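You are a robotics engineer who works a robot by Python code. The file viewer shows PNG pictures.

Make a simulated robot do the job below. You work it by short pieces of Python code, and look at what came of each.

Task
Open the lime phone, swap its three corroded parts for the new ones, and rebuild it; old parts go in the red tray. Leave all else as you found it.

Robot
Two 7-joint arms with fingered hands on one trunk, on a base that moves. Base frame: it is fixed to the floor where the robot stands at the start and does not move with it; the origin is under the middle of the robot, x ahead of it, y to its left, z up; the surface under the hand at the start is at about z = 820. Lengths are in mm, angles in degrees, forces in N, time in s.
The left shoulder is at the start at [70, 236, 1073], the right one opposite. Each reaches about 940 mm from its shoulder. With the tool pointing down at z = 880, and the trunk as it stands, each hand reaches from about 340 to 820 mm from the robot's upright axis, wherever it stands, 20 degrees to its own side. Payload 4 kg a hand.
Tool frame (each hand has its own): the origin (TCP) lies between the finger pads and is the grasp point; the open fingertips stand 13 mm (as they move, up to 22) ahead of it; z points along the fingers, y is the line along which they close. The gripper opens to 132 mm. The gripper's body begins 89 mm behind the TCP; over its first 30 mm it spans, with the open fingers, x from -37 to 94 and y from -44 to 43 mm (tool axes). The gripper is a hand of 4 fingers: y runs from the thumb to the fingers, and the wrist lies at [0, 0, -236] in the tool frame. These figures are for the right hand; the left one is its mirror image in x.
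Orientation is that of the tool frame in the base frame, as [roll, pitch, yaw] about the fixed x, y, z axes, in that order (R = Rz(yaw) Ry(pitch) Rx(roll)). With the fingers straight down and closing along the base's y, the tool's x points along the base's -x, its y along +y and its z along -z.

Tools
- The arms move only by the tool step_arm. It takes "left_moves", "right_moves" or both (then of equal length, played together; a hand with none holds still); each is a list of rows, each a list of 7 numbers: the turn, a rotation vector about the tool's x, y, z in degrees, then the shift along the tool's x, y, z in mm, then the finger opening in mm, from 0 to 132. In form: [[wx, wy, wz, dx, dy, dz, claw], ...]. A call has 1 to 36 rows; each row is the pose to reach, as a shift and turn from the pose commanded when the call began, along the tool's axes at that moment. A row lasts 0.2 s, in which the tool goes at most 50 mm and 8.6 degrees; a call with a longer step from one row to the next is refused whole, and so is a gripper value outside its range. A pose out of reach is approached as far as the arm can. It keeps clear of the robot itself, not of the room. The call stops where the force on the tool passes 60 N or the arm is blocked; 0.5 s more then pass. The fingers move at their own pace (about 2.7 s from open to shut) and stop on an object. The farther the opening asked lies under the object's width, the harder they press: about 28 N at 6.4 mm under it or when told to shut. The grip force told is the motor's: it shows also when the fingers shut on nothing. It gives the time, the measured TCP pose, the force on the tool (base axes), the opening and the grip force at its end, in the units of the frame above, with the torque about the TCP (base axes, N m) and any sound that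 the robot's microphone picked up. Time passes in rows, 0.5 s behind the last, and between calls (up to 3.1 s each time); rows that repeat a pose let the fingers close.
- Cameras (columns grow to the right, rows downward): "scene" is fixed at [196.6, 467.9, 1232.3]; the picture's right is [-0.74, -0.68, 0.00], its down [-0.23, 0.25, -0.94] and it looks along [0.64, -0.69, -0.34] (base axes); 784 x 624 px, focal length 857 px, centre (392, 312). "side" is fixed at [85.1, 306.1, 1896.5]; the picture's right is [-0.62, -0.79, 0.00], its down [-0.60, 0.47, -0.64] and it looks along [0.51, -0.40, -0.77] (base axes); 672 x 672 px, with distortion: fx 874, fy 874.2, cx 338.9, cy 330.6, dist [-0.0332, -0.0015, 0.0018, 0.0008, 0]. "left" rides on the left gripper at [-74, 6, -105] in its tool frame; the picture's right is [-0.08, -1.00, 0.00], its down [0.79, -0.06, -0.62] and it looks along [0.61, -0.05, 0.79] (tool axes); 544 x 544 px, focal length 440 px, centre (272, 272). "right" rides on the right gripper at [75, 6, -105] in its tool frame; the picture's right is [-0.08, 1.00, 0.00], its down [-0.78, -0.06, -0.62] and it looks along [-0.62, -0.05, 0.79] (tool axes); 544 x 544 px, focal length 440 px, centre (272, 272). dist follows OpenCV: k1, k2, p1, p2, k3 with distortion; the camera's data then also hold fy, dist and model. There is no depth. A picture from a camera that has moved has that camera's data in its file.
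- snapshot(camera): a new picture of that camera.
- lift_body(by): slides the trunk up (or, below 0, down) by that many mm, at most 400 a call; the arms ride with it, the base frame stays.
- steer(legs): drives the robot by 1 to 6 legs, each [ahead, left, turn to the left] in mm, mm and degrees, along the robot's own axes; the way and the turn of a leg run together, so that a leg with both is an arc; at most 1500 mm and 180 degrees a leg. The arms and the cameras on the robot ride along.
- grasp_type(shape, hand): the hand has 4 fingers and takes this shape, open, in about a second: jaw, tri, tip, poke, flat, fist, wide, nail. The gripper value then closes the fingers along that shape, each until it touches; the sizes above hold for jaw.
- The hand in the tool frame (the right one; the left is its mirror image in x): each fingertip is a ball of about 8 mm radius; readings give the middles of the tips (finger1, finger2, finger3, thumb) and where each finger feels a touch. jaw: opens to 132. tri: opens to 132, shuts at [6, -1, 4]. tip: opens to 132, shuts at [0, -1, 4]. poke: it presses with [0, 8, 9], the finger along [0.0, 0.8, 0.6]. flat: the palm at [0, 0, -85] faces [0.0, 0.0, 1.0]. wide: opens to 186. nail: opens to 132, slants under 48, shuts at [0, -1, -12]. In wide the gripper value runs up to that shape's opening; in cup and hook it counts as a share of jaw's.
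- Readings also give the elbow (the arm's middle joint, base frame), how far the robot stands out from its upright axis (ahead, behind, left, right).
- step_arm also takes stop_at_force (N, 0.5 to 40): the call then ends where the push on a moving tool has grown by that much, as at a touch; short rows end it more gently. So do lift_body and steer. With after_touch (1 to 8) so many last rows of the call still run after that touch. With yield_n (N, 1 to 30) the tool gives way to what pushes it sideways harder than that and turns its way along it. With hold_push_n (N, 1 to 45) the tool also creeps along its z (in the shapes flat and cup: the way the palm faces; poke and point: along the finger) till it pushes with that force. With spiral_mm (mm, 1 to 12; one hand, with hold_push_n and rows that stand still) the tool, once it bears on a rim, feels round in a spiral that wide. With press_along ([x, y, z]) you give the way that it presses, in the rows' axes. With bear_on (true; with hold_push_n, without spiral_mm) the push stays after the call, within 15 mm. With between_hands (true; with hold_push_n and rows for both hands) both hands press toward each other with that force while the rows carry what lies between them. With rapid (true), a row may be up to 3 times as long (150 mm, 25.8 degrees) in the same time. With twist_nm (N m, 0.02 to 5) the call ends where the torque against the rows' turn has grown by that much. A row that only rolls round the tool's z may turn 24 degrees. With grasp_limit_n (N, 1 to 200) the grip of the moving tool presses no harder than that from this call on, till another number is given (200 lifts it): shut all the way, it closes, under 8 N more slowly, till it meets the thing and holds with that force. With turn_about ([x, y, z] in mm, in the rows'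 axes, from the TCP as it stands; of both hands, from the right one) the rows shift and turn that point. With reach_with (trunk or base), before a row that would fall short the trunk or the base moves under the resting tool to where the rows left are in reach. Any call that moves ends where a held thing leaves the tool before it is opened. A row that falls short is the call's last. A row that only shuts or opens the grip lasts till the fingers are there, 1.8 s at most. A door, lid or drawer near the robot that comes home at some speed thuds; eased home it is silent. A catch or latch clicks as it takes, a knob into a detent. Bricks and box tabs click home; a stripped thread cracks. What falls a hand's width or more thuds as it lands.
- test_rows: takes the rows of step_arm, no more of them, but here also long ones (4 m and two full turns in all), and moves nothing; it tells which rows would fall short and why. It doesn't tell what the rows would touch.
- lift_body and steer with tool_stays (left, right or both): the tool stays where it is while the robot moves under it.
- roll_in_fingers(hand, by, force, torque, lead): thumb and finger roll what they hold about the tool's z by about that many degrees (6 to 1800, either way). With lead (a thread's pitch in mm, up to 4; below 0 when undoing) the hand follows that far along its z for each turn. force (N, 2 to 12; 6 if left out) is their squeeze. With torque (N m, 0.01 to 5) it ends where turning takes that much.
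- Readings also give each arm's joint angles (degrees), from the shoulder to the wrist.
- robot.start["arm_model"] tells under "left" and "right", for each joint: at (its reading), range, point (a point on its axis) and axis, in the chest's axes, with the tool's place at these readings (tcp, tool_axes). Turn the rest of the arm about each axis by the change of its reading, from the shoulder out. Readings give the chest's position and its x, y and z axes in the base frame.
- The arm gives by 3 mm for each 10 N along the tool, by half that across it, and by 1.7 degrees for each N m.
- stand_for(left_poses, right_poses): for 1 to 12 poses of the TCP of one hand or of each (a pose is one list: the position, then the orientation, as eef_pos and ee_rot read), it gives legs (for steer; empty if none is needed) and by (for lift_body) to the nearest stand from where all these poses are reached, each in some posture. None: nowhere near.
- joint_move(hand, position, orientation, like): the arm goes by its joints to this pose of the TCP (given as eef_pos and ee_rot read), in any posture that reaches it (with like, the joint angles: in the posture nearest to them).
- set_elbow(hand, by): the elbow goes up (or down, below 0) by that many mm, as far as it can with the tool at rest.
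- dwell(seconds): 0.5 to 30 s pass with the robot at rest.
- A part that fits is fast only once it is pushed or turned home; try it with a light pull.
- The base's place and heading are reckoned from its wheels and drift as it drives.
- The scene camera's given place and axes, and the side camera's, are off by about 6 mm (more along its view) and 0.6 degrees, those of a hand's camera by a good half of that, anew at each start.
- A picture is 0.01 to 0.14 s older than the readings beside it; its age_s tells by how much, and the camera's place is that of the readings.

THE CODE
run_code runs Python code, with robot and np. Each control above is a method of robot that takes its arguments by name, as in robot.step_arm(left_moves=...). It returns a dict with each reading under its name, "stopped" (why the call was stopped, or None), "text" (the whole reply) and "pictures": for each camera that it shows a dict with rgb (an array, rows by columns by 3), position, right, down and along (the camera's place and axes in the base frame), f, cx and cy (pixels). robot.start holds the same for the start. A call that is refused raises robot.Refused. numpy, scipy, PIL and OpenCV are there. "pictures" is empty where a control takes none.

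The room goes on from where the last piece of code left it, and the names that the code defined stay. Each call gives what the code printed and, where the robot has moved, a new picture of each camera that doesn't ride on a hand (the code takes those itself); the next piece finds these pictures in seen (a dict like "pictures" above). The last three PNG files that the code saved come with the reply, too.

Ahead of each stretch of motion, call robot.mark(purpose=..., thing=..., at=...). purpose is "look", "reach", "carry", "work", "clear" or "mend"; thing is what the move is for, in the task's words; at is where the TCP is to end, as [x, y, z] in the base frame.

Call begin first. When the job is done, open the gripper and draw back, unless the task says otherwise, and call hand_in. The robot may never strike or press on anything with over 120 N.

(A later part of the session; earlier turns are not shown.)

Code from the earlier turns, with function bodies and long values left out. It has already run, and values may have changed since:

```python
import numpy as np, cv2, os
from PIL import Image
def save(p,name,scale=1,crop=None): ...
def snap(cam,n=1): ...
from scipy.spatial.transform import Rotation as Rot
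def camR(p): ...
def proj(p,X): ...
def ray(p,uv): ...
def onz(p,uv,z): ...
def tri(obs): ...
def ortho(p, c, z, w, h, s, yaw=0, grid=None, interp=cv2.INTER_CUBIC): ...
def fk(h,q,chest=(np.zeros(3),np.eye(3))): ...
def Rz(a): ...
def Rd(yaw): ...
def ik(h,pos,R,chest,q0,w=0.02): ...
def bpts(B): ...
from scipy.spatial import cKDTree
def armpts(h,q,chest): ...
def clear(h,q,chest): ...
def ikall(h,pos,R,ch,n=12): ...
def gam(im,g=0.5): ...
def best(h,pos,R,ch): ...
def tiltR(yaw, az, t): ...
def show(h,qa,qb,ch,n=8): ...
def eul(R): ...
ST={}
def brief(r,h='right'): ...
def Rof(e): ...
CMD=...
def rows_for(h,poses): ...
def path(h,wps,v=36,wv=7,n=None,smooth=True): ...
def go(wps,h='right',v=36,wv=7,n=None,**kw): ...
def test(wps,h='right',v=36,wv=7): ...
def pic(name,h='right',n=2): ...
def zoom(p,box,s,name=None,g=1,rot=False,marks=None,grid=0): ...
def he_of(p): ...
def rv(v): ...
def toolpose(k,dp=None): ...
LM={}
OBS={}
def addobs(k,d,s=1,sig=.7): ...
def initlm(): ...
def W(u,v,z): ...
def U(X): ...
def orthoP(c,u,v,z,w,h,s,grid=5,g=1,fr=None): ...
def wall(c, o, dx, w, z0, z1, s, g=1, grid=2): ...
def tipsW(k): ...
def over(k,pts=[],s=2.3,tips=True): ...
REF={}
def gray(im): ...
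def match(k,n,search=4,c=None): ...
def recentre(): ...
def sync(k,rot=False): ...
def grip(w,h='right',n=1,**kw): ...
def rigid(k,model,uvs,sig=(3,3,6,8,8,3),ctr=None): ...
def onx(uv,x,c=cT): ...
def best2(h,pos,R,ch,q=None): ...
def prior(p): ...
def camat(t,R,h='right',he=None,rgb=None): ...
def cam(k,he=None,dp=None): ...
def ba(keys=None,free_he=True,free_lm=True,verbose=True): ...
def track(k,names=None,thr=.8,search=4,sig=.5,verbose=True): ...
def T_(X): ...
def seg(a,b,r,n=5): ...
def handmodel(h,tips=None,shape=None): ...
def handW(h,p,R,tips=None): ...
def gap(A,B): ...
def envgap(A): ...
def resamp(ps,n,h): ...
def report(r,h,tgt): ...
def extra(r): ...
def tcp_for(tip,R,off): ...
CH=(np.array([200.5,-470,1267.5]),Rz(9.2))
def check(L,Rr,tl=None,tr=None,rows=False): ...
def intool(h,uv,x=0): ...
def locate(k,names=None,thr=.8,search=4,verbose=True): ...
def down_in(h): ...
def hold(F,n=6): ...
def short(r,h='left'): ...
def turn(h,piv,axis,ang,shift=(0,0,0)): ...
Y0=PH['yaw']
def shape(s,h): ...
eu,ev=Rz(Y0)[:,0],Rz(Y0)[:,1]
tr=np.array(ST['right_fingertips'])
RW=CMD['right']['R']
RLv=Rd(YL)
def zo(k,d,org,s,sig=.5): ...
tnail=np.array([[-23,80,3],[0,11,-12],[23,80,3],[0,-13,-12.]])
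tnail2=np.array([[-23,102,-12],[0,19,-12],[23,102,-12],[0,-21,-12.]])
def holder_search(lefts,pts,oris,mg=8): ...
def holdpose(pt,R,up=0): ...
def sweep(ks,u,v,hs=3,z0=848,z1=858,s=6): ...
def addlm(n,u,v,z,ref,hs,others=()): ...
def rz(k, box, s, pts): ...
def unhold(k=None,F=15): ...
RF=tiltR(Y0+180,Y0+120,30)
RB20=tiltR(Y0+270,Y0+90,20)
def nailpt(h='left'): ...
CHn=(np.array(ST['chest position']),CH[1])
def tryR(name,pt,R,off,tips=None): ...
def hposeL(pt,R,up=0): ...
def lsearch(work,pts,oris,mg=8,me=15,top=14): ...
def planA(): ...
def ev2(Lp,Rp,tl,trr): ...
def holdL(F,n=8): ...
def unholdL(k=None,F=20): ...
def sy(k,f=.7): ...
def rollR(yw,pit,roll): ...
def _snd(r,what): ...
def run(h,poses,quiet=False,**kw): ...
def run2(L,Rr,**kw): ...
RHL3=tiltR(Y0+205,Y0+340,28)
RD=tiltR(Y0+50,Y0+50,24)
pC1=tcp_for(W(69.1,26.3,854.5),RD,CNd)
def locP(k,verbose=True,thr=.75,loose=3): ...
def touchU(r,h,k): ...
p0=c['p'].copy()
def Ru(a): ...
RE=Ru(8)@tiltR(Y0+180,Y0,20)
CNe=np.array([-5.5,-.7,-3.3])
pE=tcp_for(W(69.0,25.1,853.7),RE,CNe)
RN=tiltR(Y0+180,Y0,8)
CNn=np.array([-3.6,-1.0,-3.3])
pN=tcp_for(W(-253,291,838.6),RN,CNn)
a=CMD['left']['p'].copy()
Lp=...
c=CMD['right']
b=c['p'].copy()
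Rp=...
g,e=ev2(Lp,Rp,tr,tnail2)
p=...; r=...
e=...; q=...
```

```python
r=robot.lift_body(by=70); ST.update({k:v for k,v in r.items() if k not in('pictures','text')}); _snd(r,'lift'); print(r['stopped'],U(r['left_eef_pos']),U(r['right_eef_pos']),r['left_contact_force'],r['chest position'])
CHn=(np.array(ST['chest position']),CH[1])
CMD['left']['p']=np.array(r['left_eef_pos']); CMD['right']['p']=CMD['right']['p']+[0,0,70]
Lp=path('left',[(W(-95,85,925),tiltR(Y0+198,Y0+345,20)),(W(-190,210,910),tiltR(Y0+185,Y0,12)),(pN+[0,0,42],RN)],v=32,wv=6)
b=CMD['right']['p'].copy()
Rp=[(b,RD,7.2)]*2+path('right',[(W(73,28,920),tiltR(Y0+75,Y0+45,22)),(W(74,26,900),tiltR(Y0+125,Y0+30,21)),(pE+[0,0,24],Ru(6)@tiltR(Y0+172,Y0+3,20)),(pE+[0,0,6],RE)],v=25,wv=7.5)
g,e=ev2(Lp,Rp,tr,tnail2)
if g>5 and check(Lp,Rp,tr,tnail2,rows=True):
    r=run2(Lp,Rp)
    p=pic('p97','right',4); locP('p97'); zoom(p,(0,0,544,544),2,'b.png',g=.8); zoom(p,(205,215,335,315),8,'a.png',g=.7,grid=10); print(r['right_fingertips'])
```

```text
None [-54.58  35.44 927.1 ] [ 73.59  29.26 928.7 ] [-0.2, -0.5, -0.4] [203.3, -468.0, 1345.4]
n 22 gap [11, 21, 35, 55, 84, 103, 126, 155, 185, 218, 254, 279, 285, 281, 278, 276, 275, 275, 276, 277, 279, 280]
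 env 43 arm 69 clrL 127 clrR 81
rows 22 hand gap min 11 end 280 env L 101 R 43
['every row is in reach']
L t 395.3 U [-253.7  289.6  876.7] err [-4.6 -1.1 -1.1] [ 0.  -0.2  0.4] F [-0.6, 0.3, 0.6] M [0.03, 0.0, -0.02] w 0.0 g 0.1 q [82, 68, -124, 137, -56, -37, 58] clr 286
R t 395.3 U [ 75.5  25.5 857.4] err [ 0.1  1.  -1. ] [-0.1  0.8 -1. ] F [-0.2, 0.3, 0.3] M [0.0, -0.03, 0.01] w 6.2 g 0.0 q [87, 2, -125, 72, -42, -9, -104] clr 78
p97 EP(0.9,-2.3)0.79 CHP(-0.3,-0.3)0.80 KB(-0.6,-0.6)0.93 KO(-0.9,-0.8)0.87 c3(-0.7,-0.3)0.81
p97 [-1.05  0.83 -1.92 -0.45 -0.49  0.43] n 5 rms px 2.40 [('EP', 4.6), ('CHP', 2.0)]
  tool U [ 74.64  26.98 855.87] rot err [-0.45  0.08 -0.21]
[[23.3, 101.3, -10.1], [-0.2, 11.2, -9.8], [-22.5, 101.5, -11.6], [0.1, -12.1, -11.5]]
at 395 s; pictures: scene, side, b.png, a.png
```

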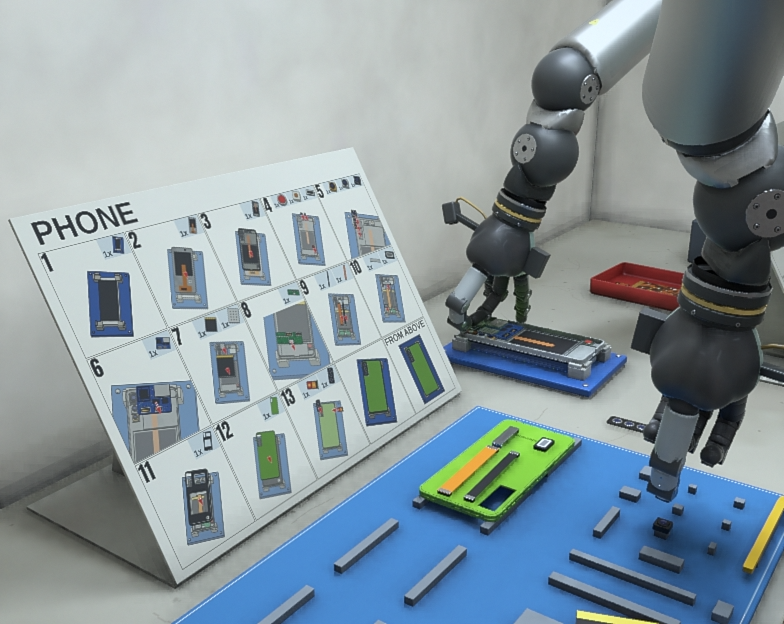

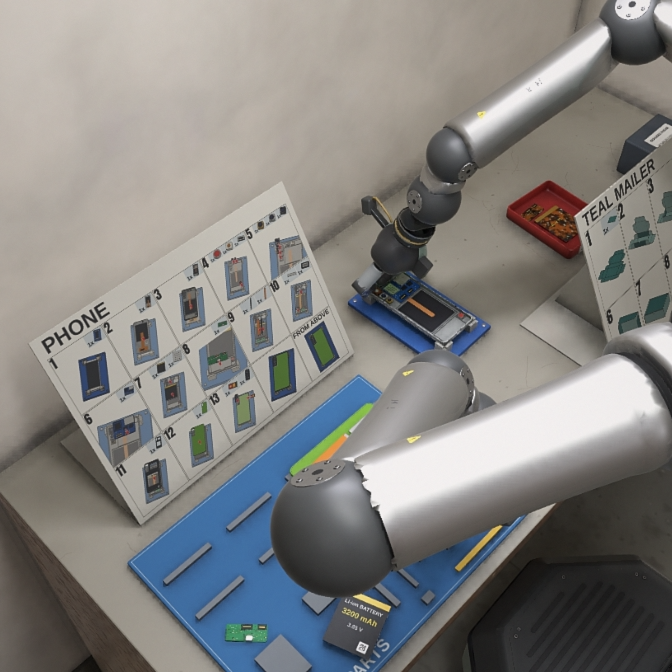

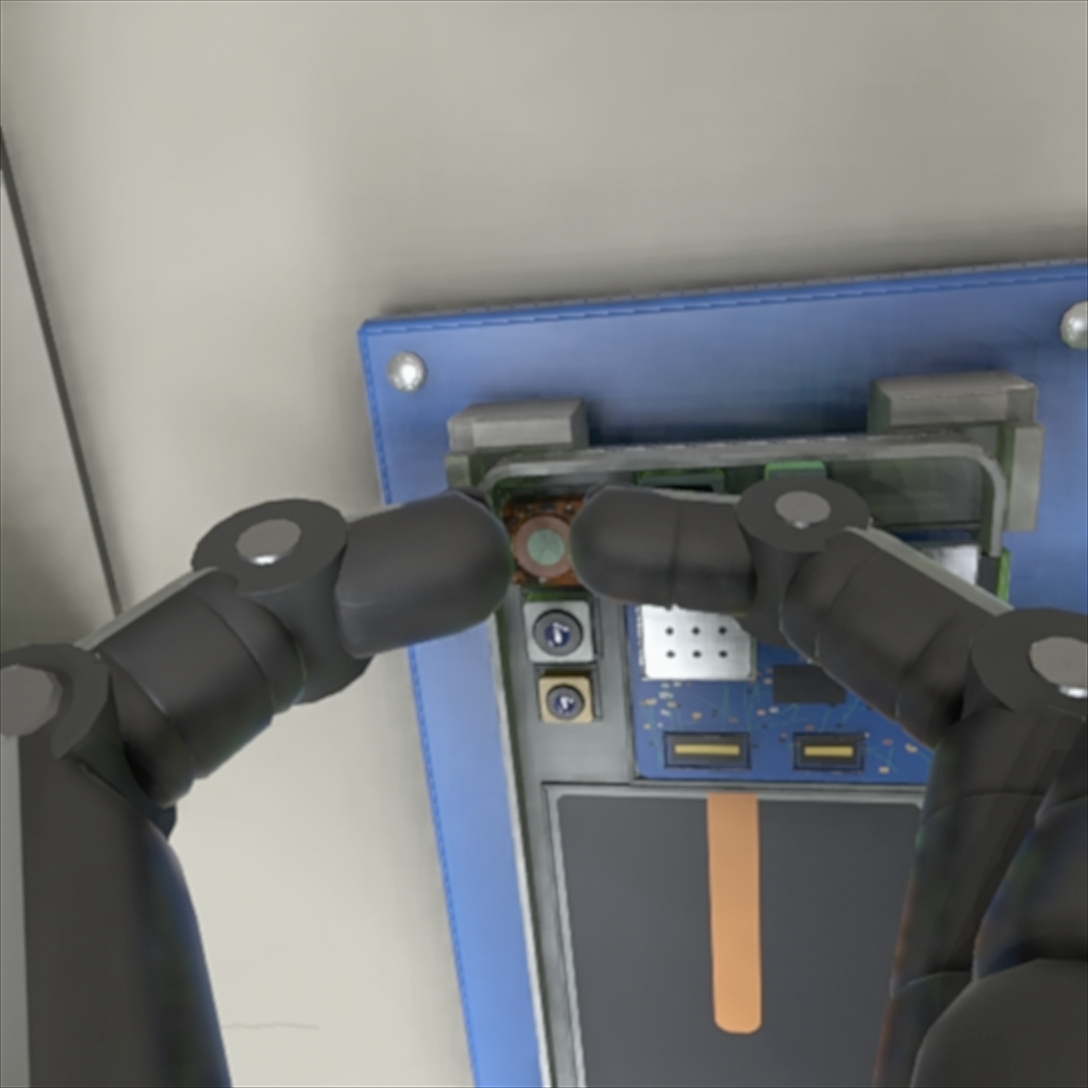

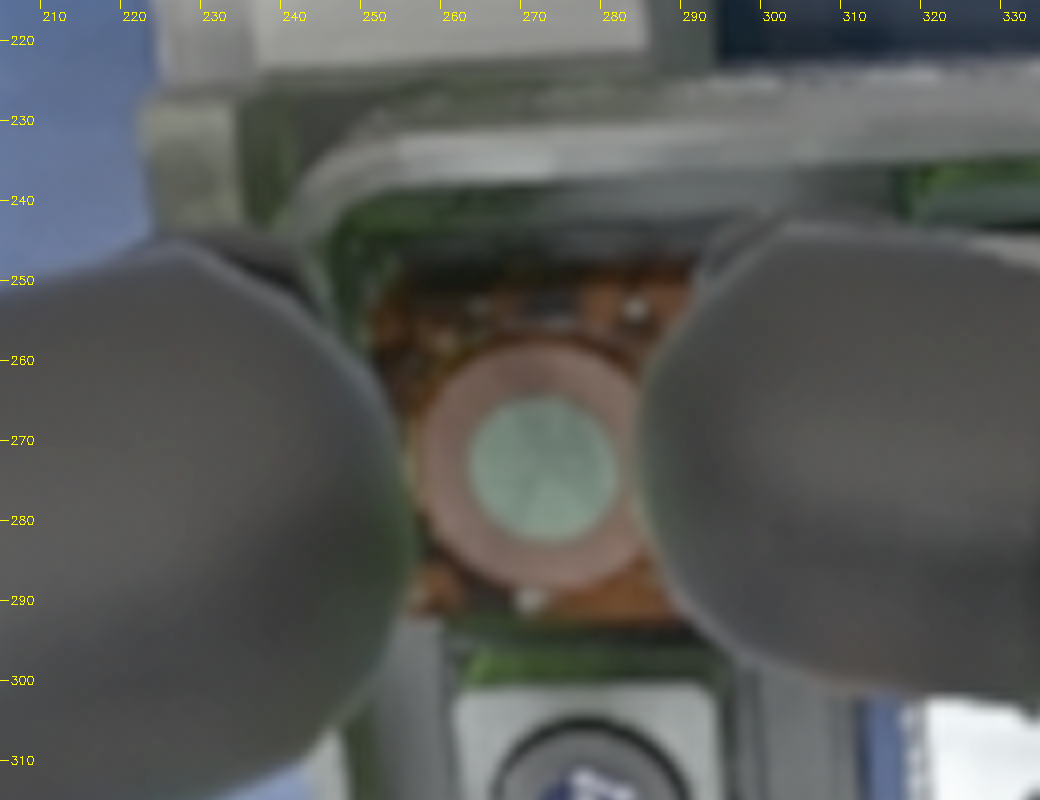

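```python
p=pic('p98','right',6); zoom(p,(0,0,544,544),1.6,'a.png',g=.8,grid=50); zoom(p,(200,210,345,335),7,'b.png',g=.6,grid=10)
print(U(CMD['right']['p']),U(ST['right_eef_pos']),CMD['right']['w'],ST['right_fingertips'])
```

```text
[ 75.3   24.58 858.39] [ 75.54  25.51 857.4 ] 7.2 [[23.3, 101.3, -10.1], [-0.2, 11.2, -9.8], [-22.5, 101.5, -11.6], [0.1, -12.1, -11.5]]
at 395 s; pictures: a.png, b.png
```

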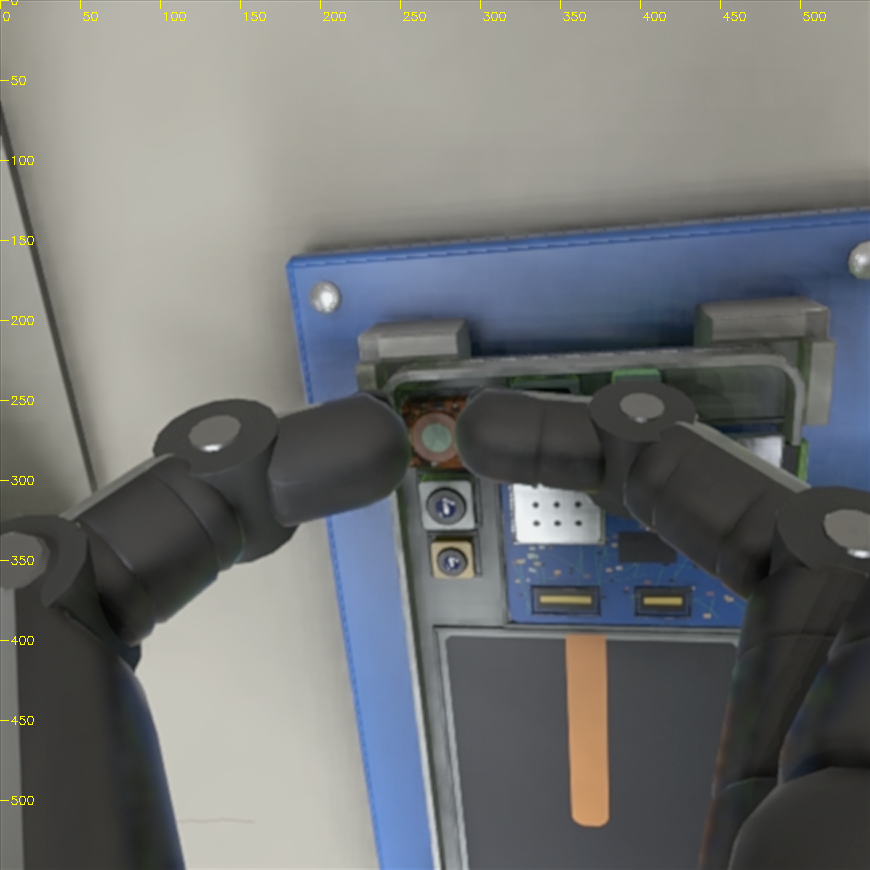

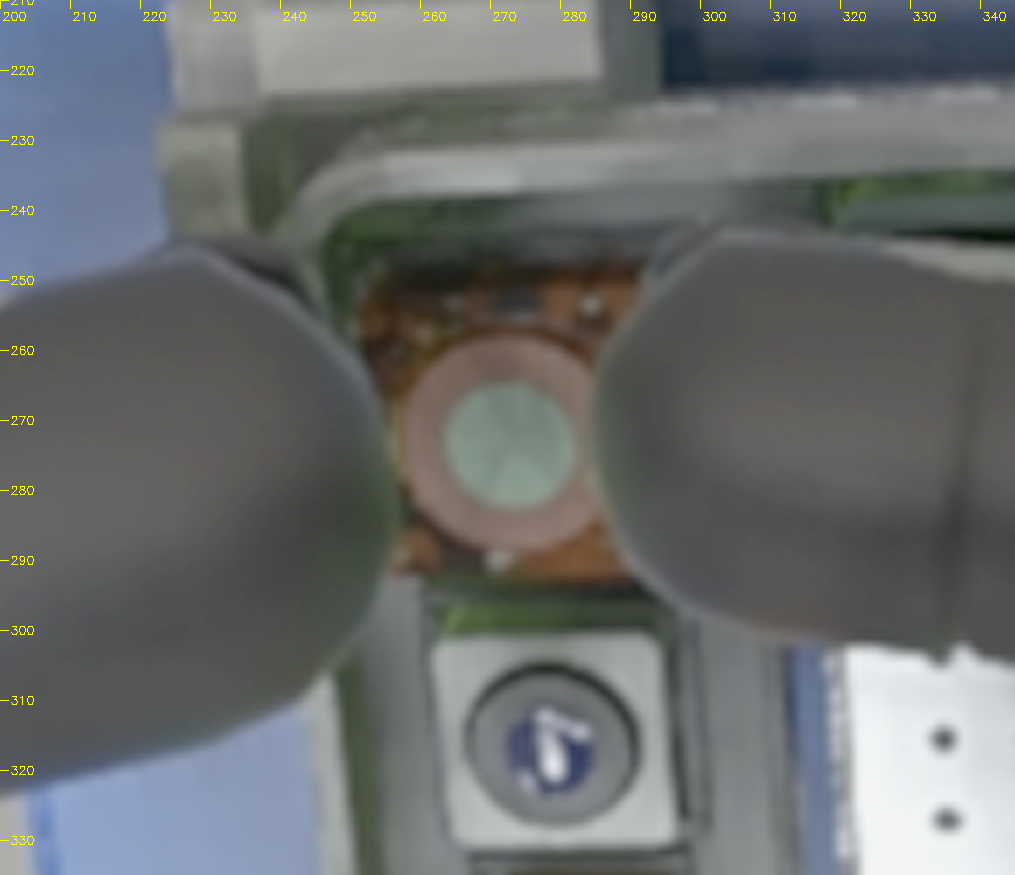

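```python
print(REF.keys())
EPref=REF.pop('EP',None)
for kk in [kk for kk in OBS if kk[1]=='EP' and kk[0] in('p97','p98')]: OBS.pop(kk)
t,R=locate('p98')
print({kk[1]:np.round(OBS[kk],1) for kk in OBS if kk[0]=='p98'})
c=cam('p98')
print('barrel',U(onz(c,(273,273.5),855.7)).round(2),'C2',U(onz(c,(278.7,316.5),855.7)).round(2))
for nm,uv in [('thumb nail far corner',(243,252)),('finger nail far corner',(291.5,252))]:
    a=intool('right',uv,5.5); print(nm,a.round(1),U(t+R@a).round(1))
for a in ST['right_fingertips']: print(U(t+R@np.array(a)).round(1))
Image.fromarray(orthoP(c,66,20,854.5,50,40,18,g=.6)).save('a.png')
```

```text
dict_keys(['S1', 'S2', 'S3', 'S4', 'D1', 'D2', 'D3', 'D4', 'FC', 'EP', 'CHP', 'VB', 'KB', 'KO', 'CH2', 'c2', 'c3'])
p98 S3(-0.2,-0.4)0.85 KB(-0.6,-0.6)0.94 KO(-0.9,-0.8)0.87 c3(-0.7,-0.3)0.81
p98 [ 0.1   0.6  -0.79  0.01 -0.01 -0.  ] n 4 rms px 0.83 [('S3', 1.3)]
  tool U [ 75.74  26.57 856.99] rot err [ 0.01  0.56 -0.64]
Traceback (most recent call last):
  File "code209", line 5, in <module>
    print({kk[1]:np.round(OBS[kk],1) for kk in OBS if kk[0]=='p98'})
                 ~~~~~~~~^^^^^^^^^^^
ValueError: setting an array element with a sequence. The requested array has an inhomogeneous shape after 1 dimensions. The detected shape was (2,) + inhomogeneous part.
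at 395 s; pictures: none, as the robot has not moved
```

```python
c=cam('p98')
print('barrel',U(onz(c,(273,273.5),855.7)).round(2),'C2',U(onz(c,(278.7,316.5),855.7)).round(2))
for nm,uv in [('thumb nail far corner',(243,252)),('finger nail far corner',(291.5,252))]:
    a=intool('right',uv,5.5); print(nm,a.round(1),U(t+R@a).round(1))
for a in ST['right_fingertips']: print(U(t+R@np.array(a)).round(1))
Image.fromarray(orthoP(c,66,20,854.5,50,40,18,g=.6)).save('a.png')
```

```text
barrel [ 68.13  26.76 855.7 ] C2 [ 54.09  26.19 855.7 ]
thumb nail far corner [ 5.5 -7.  -7.8] [ 78.4  32.2 867.1]
finger nail far corner [ 5.5  6.  -9.2] [ 77.8  19.1 866.6]
[ 93.1 -76.4 859.8]
[ 72.1  14.2 864.5]
[ 49.4 -74.1 846.1]
[ 72.1  37.1 869.5]
at 395 s; pictures: a.png
```

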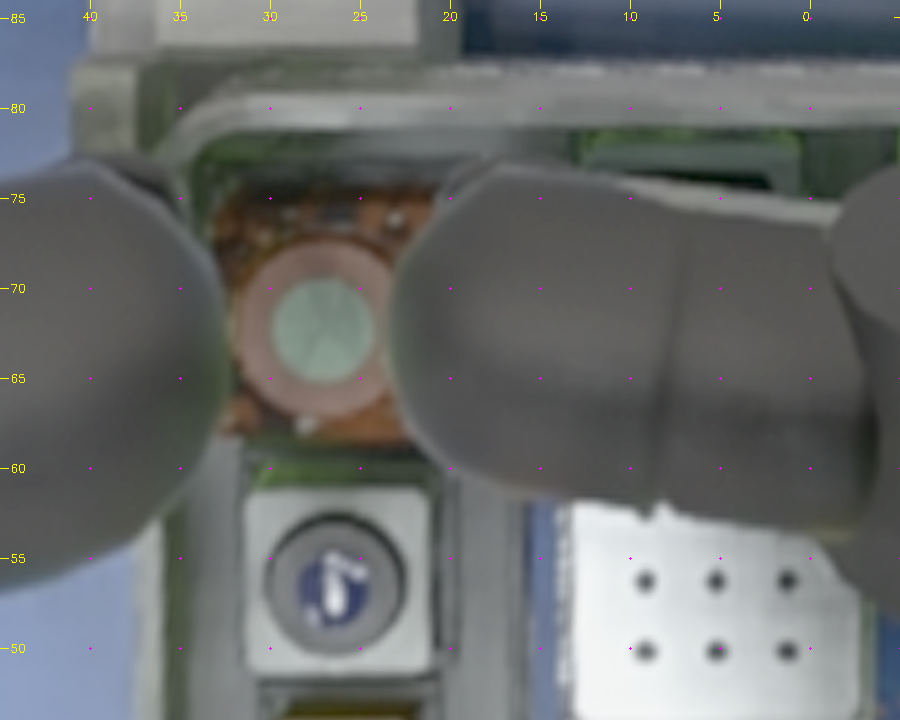

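```python
for n in ['S1','S2','S3','S4','D1','D2']: print(n,U(LM[n]).round(1))
robot.mark(purpose='reach',thing='corroded camera',at=[float(x) for x in W(74.4,25,852.4)])
c=CMD['right']
tg_=c['p']+Rz(Y0)@np.array([-1.3,-1.6,-1.5])
r=run('right',path('right',[(tg_,RE,7.2)],n=3),quiet=True,stop_at_force=3,grasp_limit_n=2.5); short(r,'right')
p=pic('p99','right',5); t,R=locate('p99'); zoom(p,(200,210,345,335),7,'b.png',g=.6,grid=10)
```

```text
S1 [-93.1  52.1 833.1]
S2 [-93.2 -52.6 833. ]
S3 [ 92.8  52.4 833.2]
S4 [ 92.8 -52.6 833.1]
D1 [  62.5 -121.8  820. ]
D2 [ 83.4 -74.5 820. ]
U [ 73.6  24.1 856. ] F [-0.4, -0.5, 0.5] w 6.2 g 0.0 oF -0.3 []
p99 S3(-0.2,0.6)0.85 KB(-0.5,0.6)0.93 KO(-0.7,0.4)0.87 c3(-0.6,0.8)0.81
p99 [ 0.26 -0.48 -0.58  0.   -0.01  0.03] n 4 rms px 0.75 []
  tool U [ 73.76  24.14 855.73] rot err [-0.    0.6  -0.62]
at 396 s; pictures: scene, side, b.png
```

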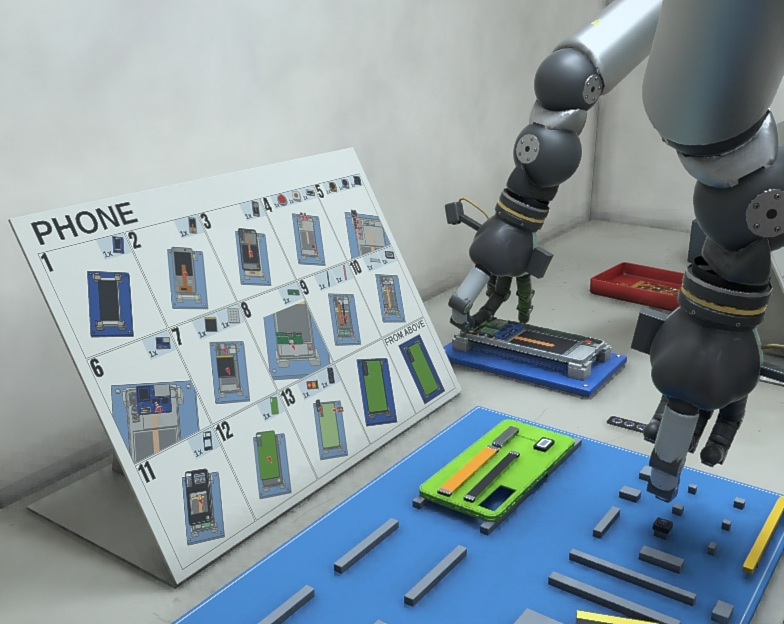

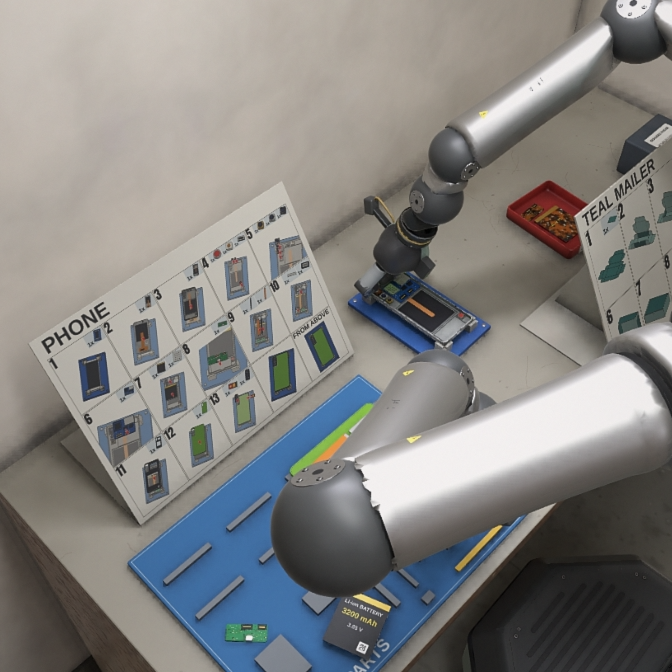

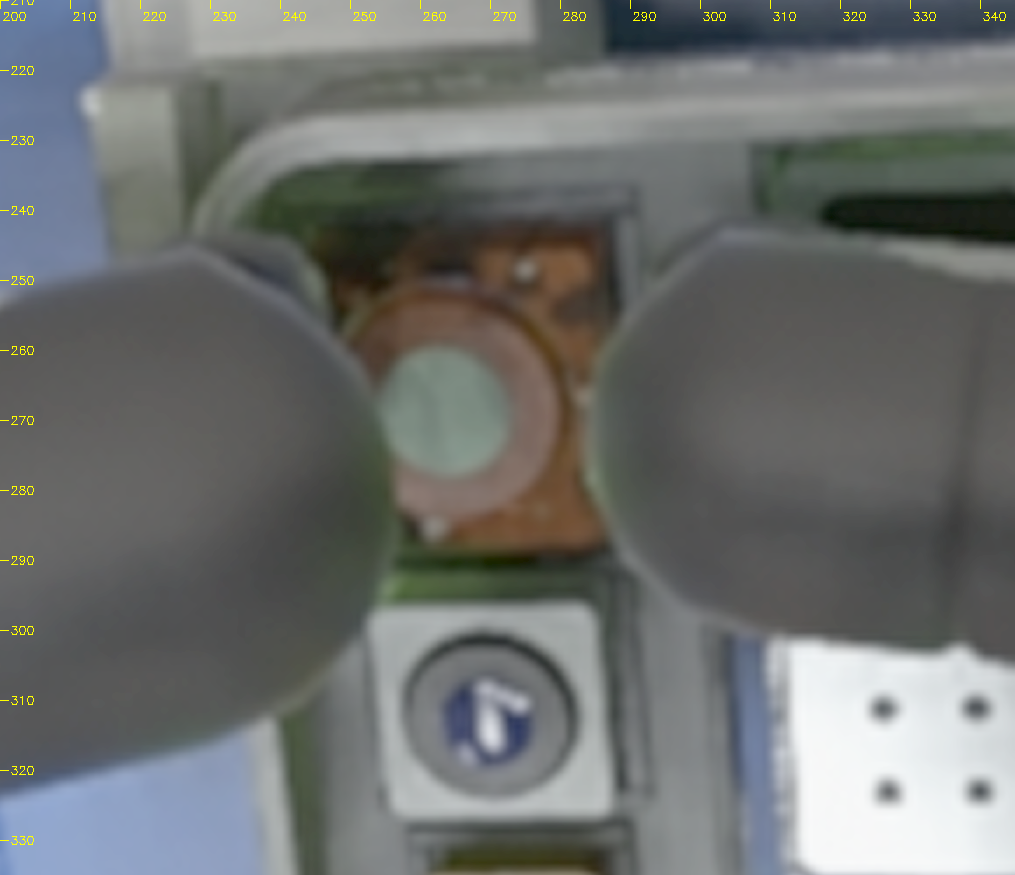

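```python
c=CMD['right']
t1=c['p']+Rz(Y0)@np.array([.5,1.3,-.8]); t2=t1+[0,0,-5.]
r=run('right',path('right',[(t1,RE,7.2)],n=2)+[(t1+[0,0,-d],RE,7.2) for d in (0,1,2,3,4,5)],quiet=True,stop_at_force=2.5); short(r,'right')
p=pic('p100','right',5); t,R=locate('p100'); touchU(r,'right','p100'); zoom(p,(200,210,345,335),7,'b.png',g=.6,grid=10)
```

```text
U [ 72.9  23.8 852.3] F [0.0, -0.4, 0.6] w 7.0 g 0.1 oF 0.2 ['right_touch: [-, -, -, [-5.3, -10.9, -3.4]]']
p100 S3(0.2,0.2)0.84 CHP(0.4,0.3)0.83 KB(0.1,-0.1)0.92 KO(-0.2,-0.3)0.86 c3(0.0,0.1)0.82
p100 [-0.23 -0.05 -0.26 -0.01 -0.01 -0.03] n 5 rms px 0.96 [('CHP', 1.3), ('KO', 1.3)]
  tool U [ 73.42  24.37 851.78] rot err [-0.01  0.53 -0.67]
  touch at [ 67.4  35.  854.7]
at 399 s; pictures: scene, side, b.png
```

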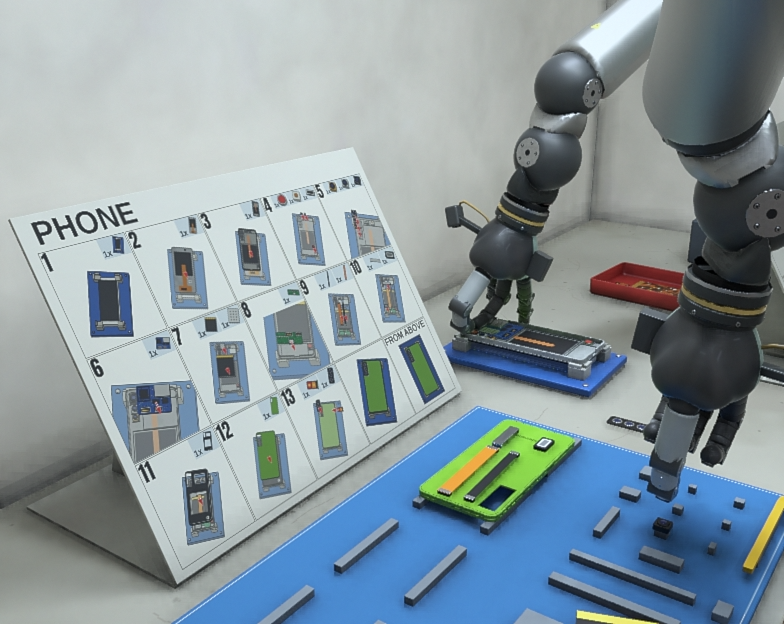

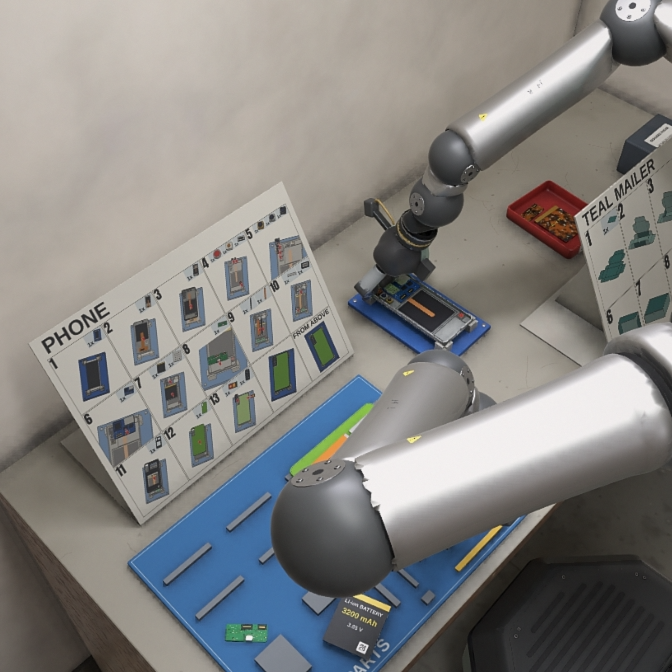

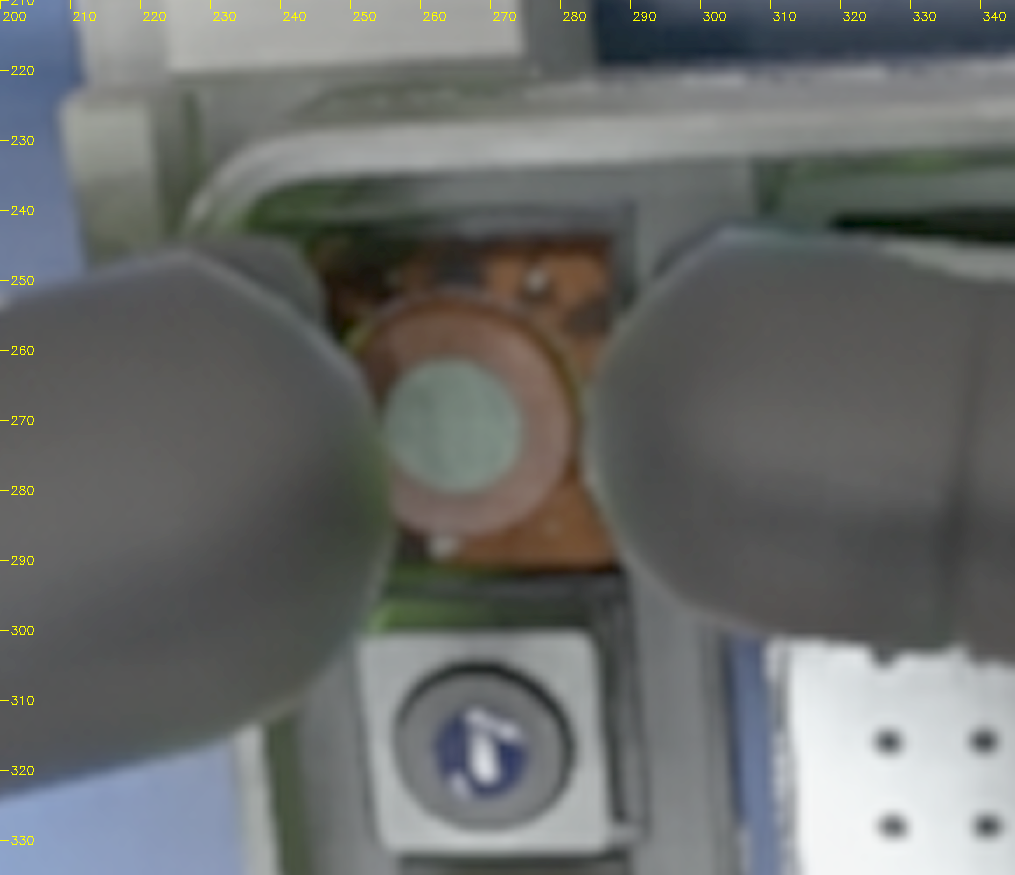

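```python
robot.mark(purpose='reach',thing='corroded camera',at=[float(x) for x in ST['right_eef_pos']])
c=CMD['right']
r=run('right',[(c['p'],RE,7.2)]*2+[(c['p'],RE,0)]*4,quiet=True,hold_push_n=2,press_along=down_in('right'),grasp_limit_n=2.5); short(r,'right')
p=pic('p101','right',5); t,R=locate('p101'); touchU(r,'right','p101'); zoom(p,(200,210,345,335),7,'b.png',g=.6,grid=10); print(ST['right_fingertips'])
```

```text
U [ 73.7  23.9 852.6] F [-0.2, 0.5, 0.8] w 5.5 g 3.2 oF 0.9 ['right_mean force: [-0.11, 0.09, 1.93]', 'right_touch: [-, [-5.7, 5.7, -3.9], -, [-4.4, -8.1, -3.8]]']
p101 S3(0.1,0.4)0.85 KB(-0.4,-0.2)0.92 KO(-0.6,-0.4)0.86 c3(-0.4,0.2)0.81
p101 [-0.23  0.1  -1.02 -0.   -0.01 -0.01] n 4 rms px 0.76 []
  tool U [ 73.61  25.04 851.35] rot err [-0.01  0.61 -0.63]
  touch at [ 66.9  19.2 852.3]
  touch at [ 68.3  32.8 854.6]
[[22.9, 97.6, -8.4], [-0.1, 10.9, -10.2], [-23.2, 94.5, -6.2], [0.2, -13.1, -12.6]]
at 400 s; pictures: scene, side, b.png
```

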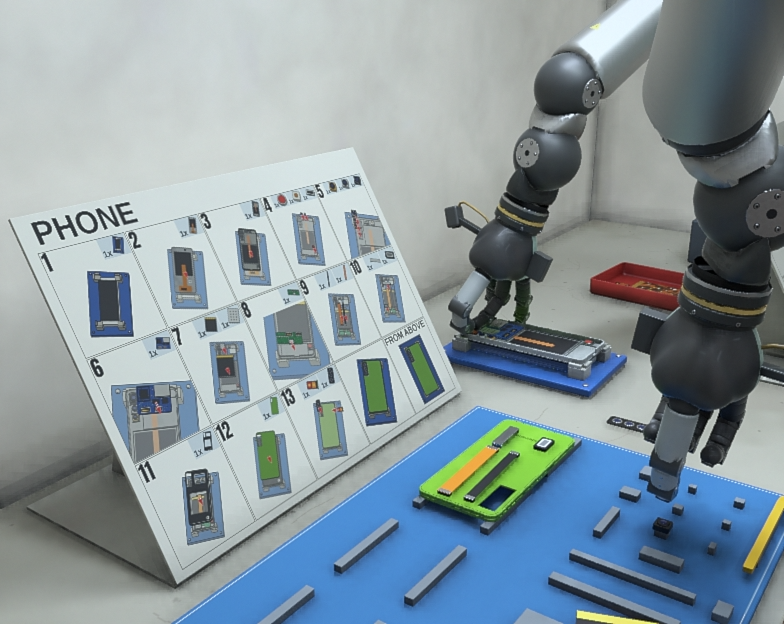

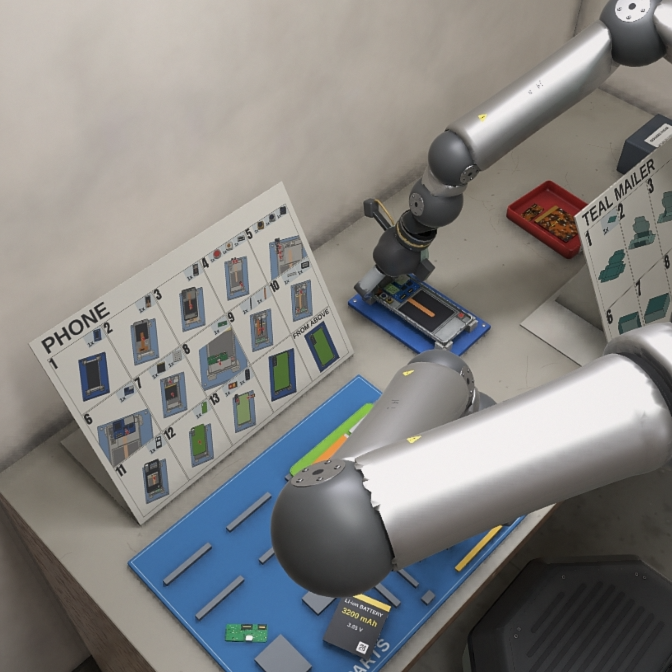

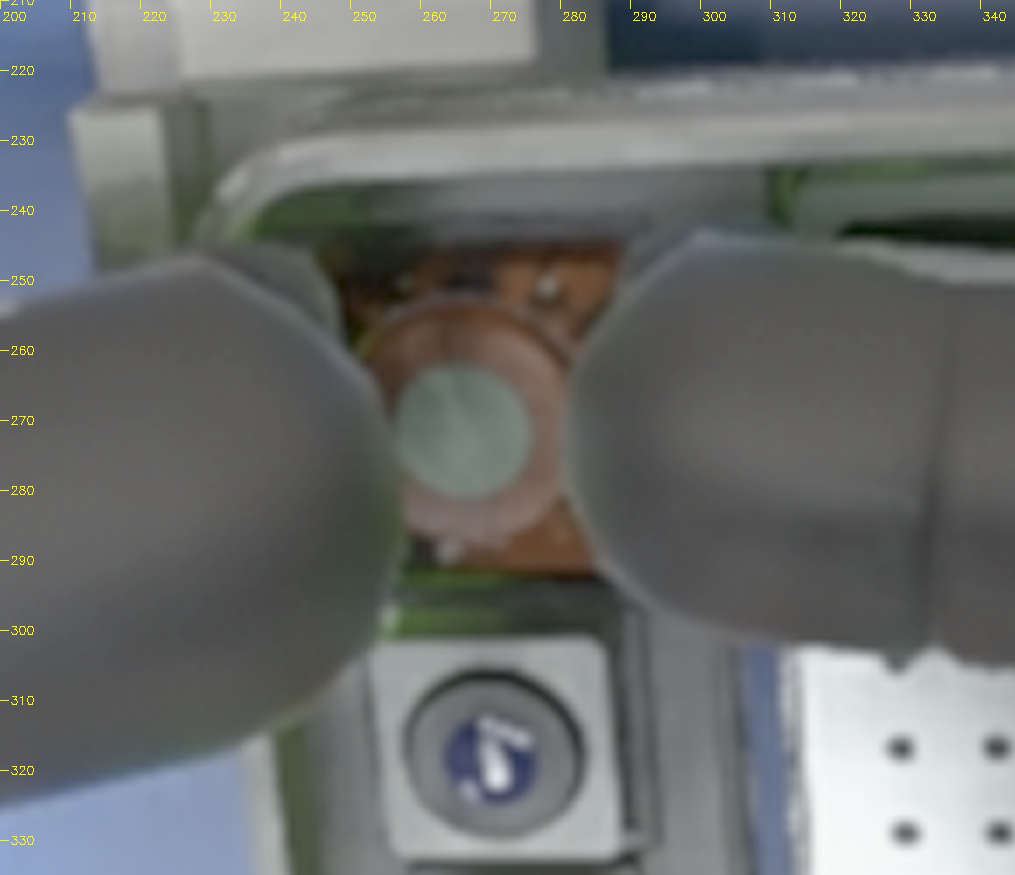

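```python
robot.mark(purpose='carry',thing='corroded camera',at=[float(x) for x in W(73.6,25,866)])
c=CMD['right']; p0=c['p'].copy()
r=run('right',[(p0+[0,0,d],RE,0) for d in (.7,1.5,2.5,4,6,9,12)],quiet=True,stop_at_force=4); short(r,'right')
p=pic('p102','right',4); zoom(p,(170,180,375,365),4.5,'b.png',g=.6,grid=10); print(ST['right_fingertips'])
```

```text
U [ 72.   24.  864.4] F [-0.7, 0.3, 0.8] w 5.4 g 2.5 oF -0.3 ['right_touch: [-, [-4.9, 4.9, -3.0], -, [-3.8, -5.3, -3.4]]']
[[22.9, 97.6, -8.4], [0.3, 10.7, -10.9], [-23.3, 93.3, -5.9], [0.2, -13.1, -12.6]]
at 402 s; pictures: scene, side, b.png
```

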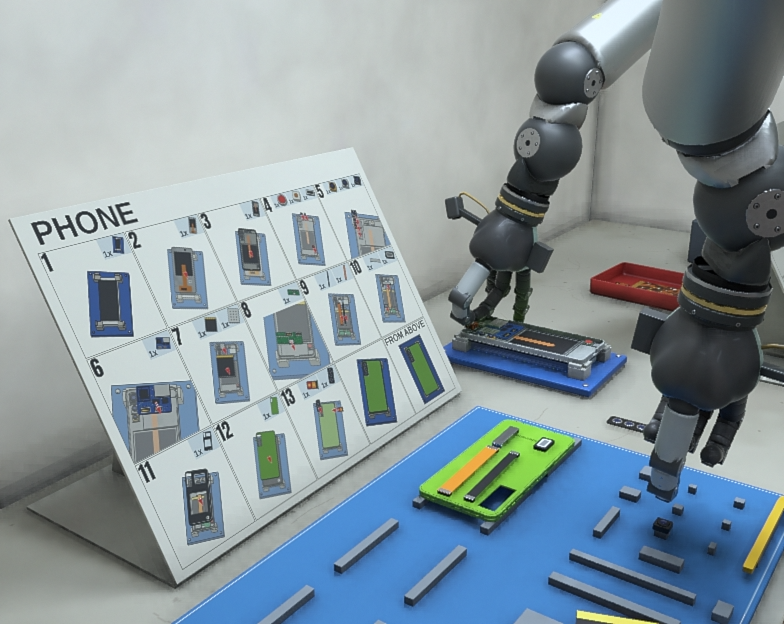

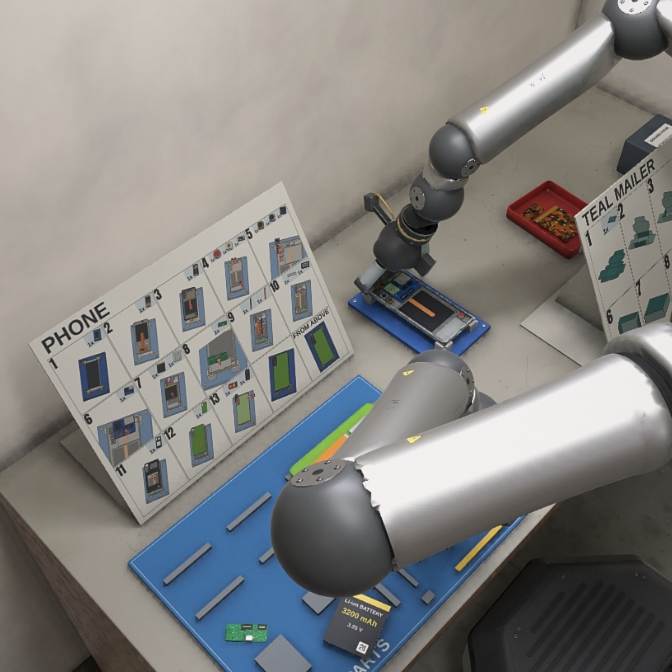

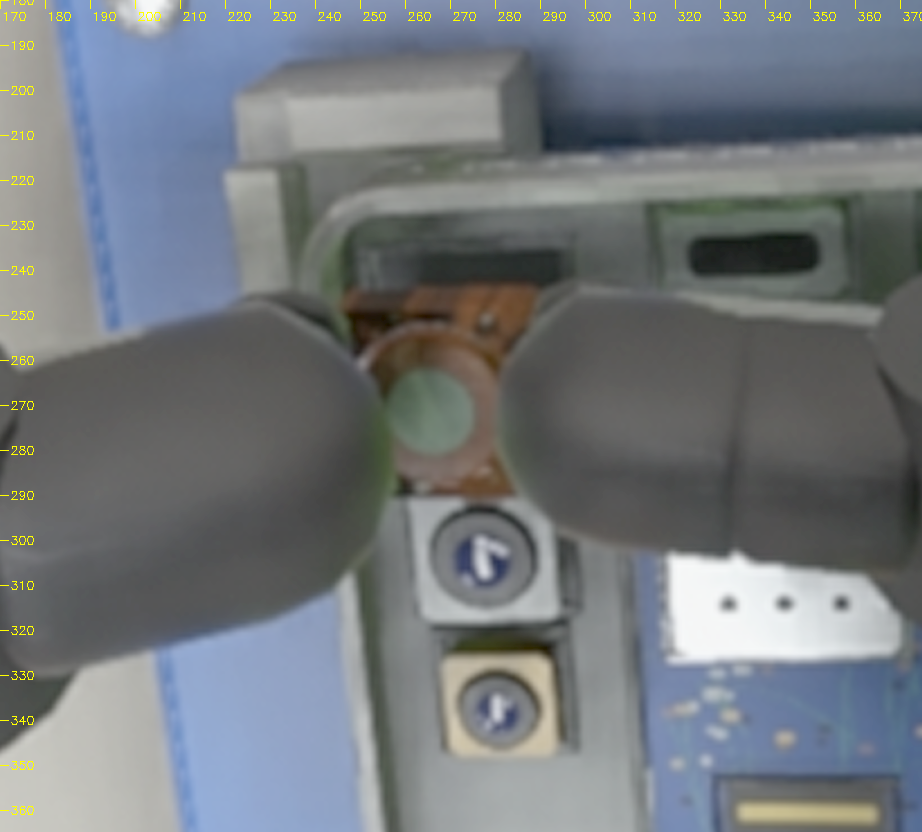

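```python
def trayw():
    P=[]
    def vl(u): return -292+(-u)*7/60
    def vr(u): return -411+(-u)*5/60
    for z in np.arange(824,843,3):
        for u in np.arange(-109,44,3): P+= [W(u,vl(u)+1.5,z),W(u,vr(u)-1.5,z)]
        for f in np.linspace(0,1,40): P+=[W(42.5,-297+f*-118,z),W(-108.5,-280+f*-122,z)]
    return cKDTree(np.array(P))
TW=trayw(); tipsC=np.array(ST['right_fingertips']); tipsO=np.array([[23.3,101.3,-10.1],[0,16,-9.8],[-22.5,101.5,-11.6],[0,-17,-11.5]])
offC=np.array([-4.5,-1.5,-.5])  # underside of the camera, tool frame
out=[]
for (u,v) in [(15,-385),(0,-392),(-20,-392),(-40,-391),(-60,-391),(-93,-345),(-93,-370),(-93,-320),(-40,-301),(-60,-300),(20,-380)]:
  for yaw in (180,150,120,90,210):
    for (az,t_) in [(0,0),(0,10),(0,20),(yaw+90,10),(yaw+90,20),(yaw+130,20),(60,10),(30,20),(-30,20)]:
        R=tiltR(Y0+yaw,Y0+az,t_); p=tcp_for(W(u,v,824.5),R,offC)
        B=np.vstack([handW('right',p,R,tipsC),handW('right',p,R,tipsO)])
        g=(TW.query(B[:,:3])[0]-B[:,3]).min(); far=np.linalg.norm(B[:,:3]-p,axis=1)>40; low=(B[far,2]-B[far,3]).min()
        if g<2 or low<828: continue
        q,e=best2('right',p,R,CHn,[98,4,-122,107,-62,-20,101+(yaw-180)*0])
        if e>.5: continue
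        cl=clear('right',q,CHn); ee=envgap(B)
        out.append((round(float(np.degrees(Rot.from_matrix(R@RE.T).magnitude()))),(u,v),yaw,az,t_,round(g,1),round(low),round(cl),round(ee),q.round(0)))
out.sort(key=lambda o:o[0])
for o in out[:25]: print(o)
print(ST['right_joint angles'])
zoom(seen['side'],(490,170,610,270),8,'a.png')
```

```text
(18, (-93, -345), 180, -30, 20, np.float64(3.5), 830, -22, -8, array([  89.,   52., -136.,  111.,  -42.,  -35., -128.]))
(18, (-93, -370), 180, -30, 20, np.float64(3.5), 830, -23, -7, array([  90.,   56., -137.,  110.,  -40.,  -34., -134.]))
(18, (20, -380), 180, -30, 20, np.float64(3.3), 830, 66, 96, array([  82.,   49., -121.,   88.,  -45.,  -23., -143.]))
(24, (-93, -345), 180, 310, 20, np.float64(4.5), 836, -3, 8, array([  84.,   48., -127.,  107.,  -57.,  -34., -122.]))
(24, (-93, -370), 180, 310, 20, np.float64(4.5), 836, -3, 8, array([  84.,   52., -127.,  106.,  -54.,  -34., -127.]))
(24, (20, -380), 180, 310, 20, np.float64(6.1), 836, 84, 113, array([  84.,   42., -124.,   83.,  -53.,  -20., -137.]))
(27, (-93, -345), 180, 270, 10, np.float64(10.0), 836, 45, 51, array([  88.,   45., -130.,   98.,  -57.,  -12., -127.]))
(27, (-93, -370), 180, 270, 10, np.float64(3.9), 836, 45, 52, array([  86.,   49., -126.,   97.,  -59.,  -14., -133.]))
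(27, (20, -380), 180, 270, 10, np.float64(3.5), 836, 109, 163, array([  82.,   37., -120.,   68.,  -61.,   -2., -145.]))
(34, (15, -385), 180, 270, 20, np.float64(3.5), 832, 110, 159, array([  83.,   31., -126.,   68.,  -64.,   -7., -138.]))
(34, (-93, -370), 180, 270, 20, np.float64(9.0), 832, 48, 54, array([  86.,   40., -130.,   95.,  -65.,  -17., -123.]))
(34, (20, -380), 180, 270, 20, np.float64(7.7), 832, 112, 164, array([  83.,   30., -127.,   67.,  -64.,   -6., -138.]))
(34, (20, -380), 210, 0, 20, np.float64(3.5), 830, 56, 87, array([  92.,   50., -139.,   90.,  -27.,  -12., -171.]))
(37, (15, -385), 210, 340, 20, np.float64(4.2), 836, 62, 86, array([  89.,   49., -133.,   91.,  -36.,  -19., -170.]))
(37, (20, -380), 210, 340, 20, np.float64(3.8), 836, 64, 91, array([  88.,   48., -132.,   90.,  -37.,  -18., -170.]))
(38, (15, -385), 210, -30, 20, np.float64(5.5), 834, 65, 92, array([  85.,   48., -126.,   89.,  -43.,  -22., -170.]))
(38, (20, -380), 210, -30, 20, np.float64(3.5), 834, 68, 96, array([  84.,   48., -124.,   88.,  -44.,  -22., -171.]))
(40, (15, -385), 210, 300, 10, np.float64(3.4), 836, 103, 138, array([  87.,   40., -129.,   77.,  -51.,   -4., -170.]))
(44, (15, -385), 210, 300, 20, np.float64(6.2), 832, 90, 120, array([  84.,   39., -125.,   81.,  -56.,  -18., -165.]))
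(47, (-93, -370), 150, 240, 20, np.float64(2.4), 832, 83, 92, array([  86.,   37., -129.,   86.,  -68.,   -4.,  -99.]))
(93, (-40, -391), 90, 180, 10, np.float64(2.2), 836, 98, 140, array([  82.,   44., -121.,   70.,  -63.,   11.,  -61.]))
(93, (-40, -301), 90, 180, 10, np.float64(5.9), 836, 101, 137, array([  81.,   38., -118.,   76.,  -64.,    7.,  -50.]))
(93, (-60, -300), 90, 180, 10, np.float64(7.2), 836, 96, 118, array([  84.,   39., -122.,   82.,  -61.,    7.,  -46.]))
(95, (-40, -391), 90, 220, 20, np.float64(5.1), 836, 112, 138, array([  84.,   31., -130.,   65.,  -68.,   12.,  -54.]))
(95, (-60, -391), 90, 220, 20, np.float64(3.5), 836, 104, 120, array([  85.,   35., -129.,   71.,  -69.,    9.,  -52.]))
[87.8, 3.5, -124.8, 73.8, -42.9, -9.5, -104.2]
at 402 s; pictures: a.png
```

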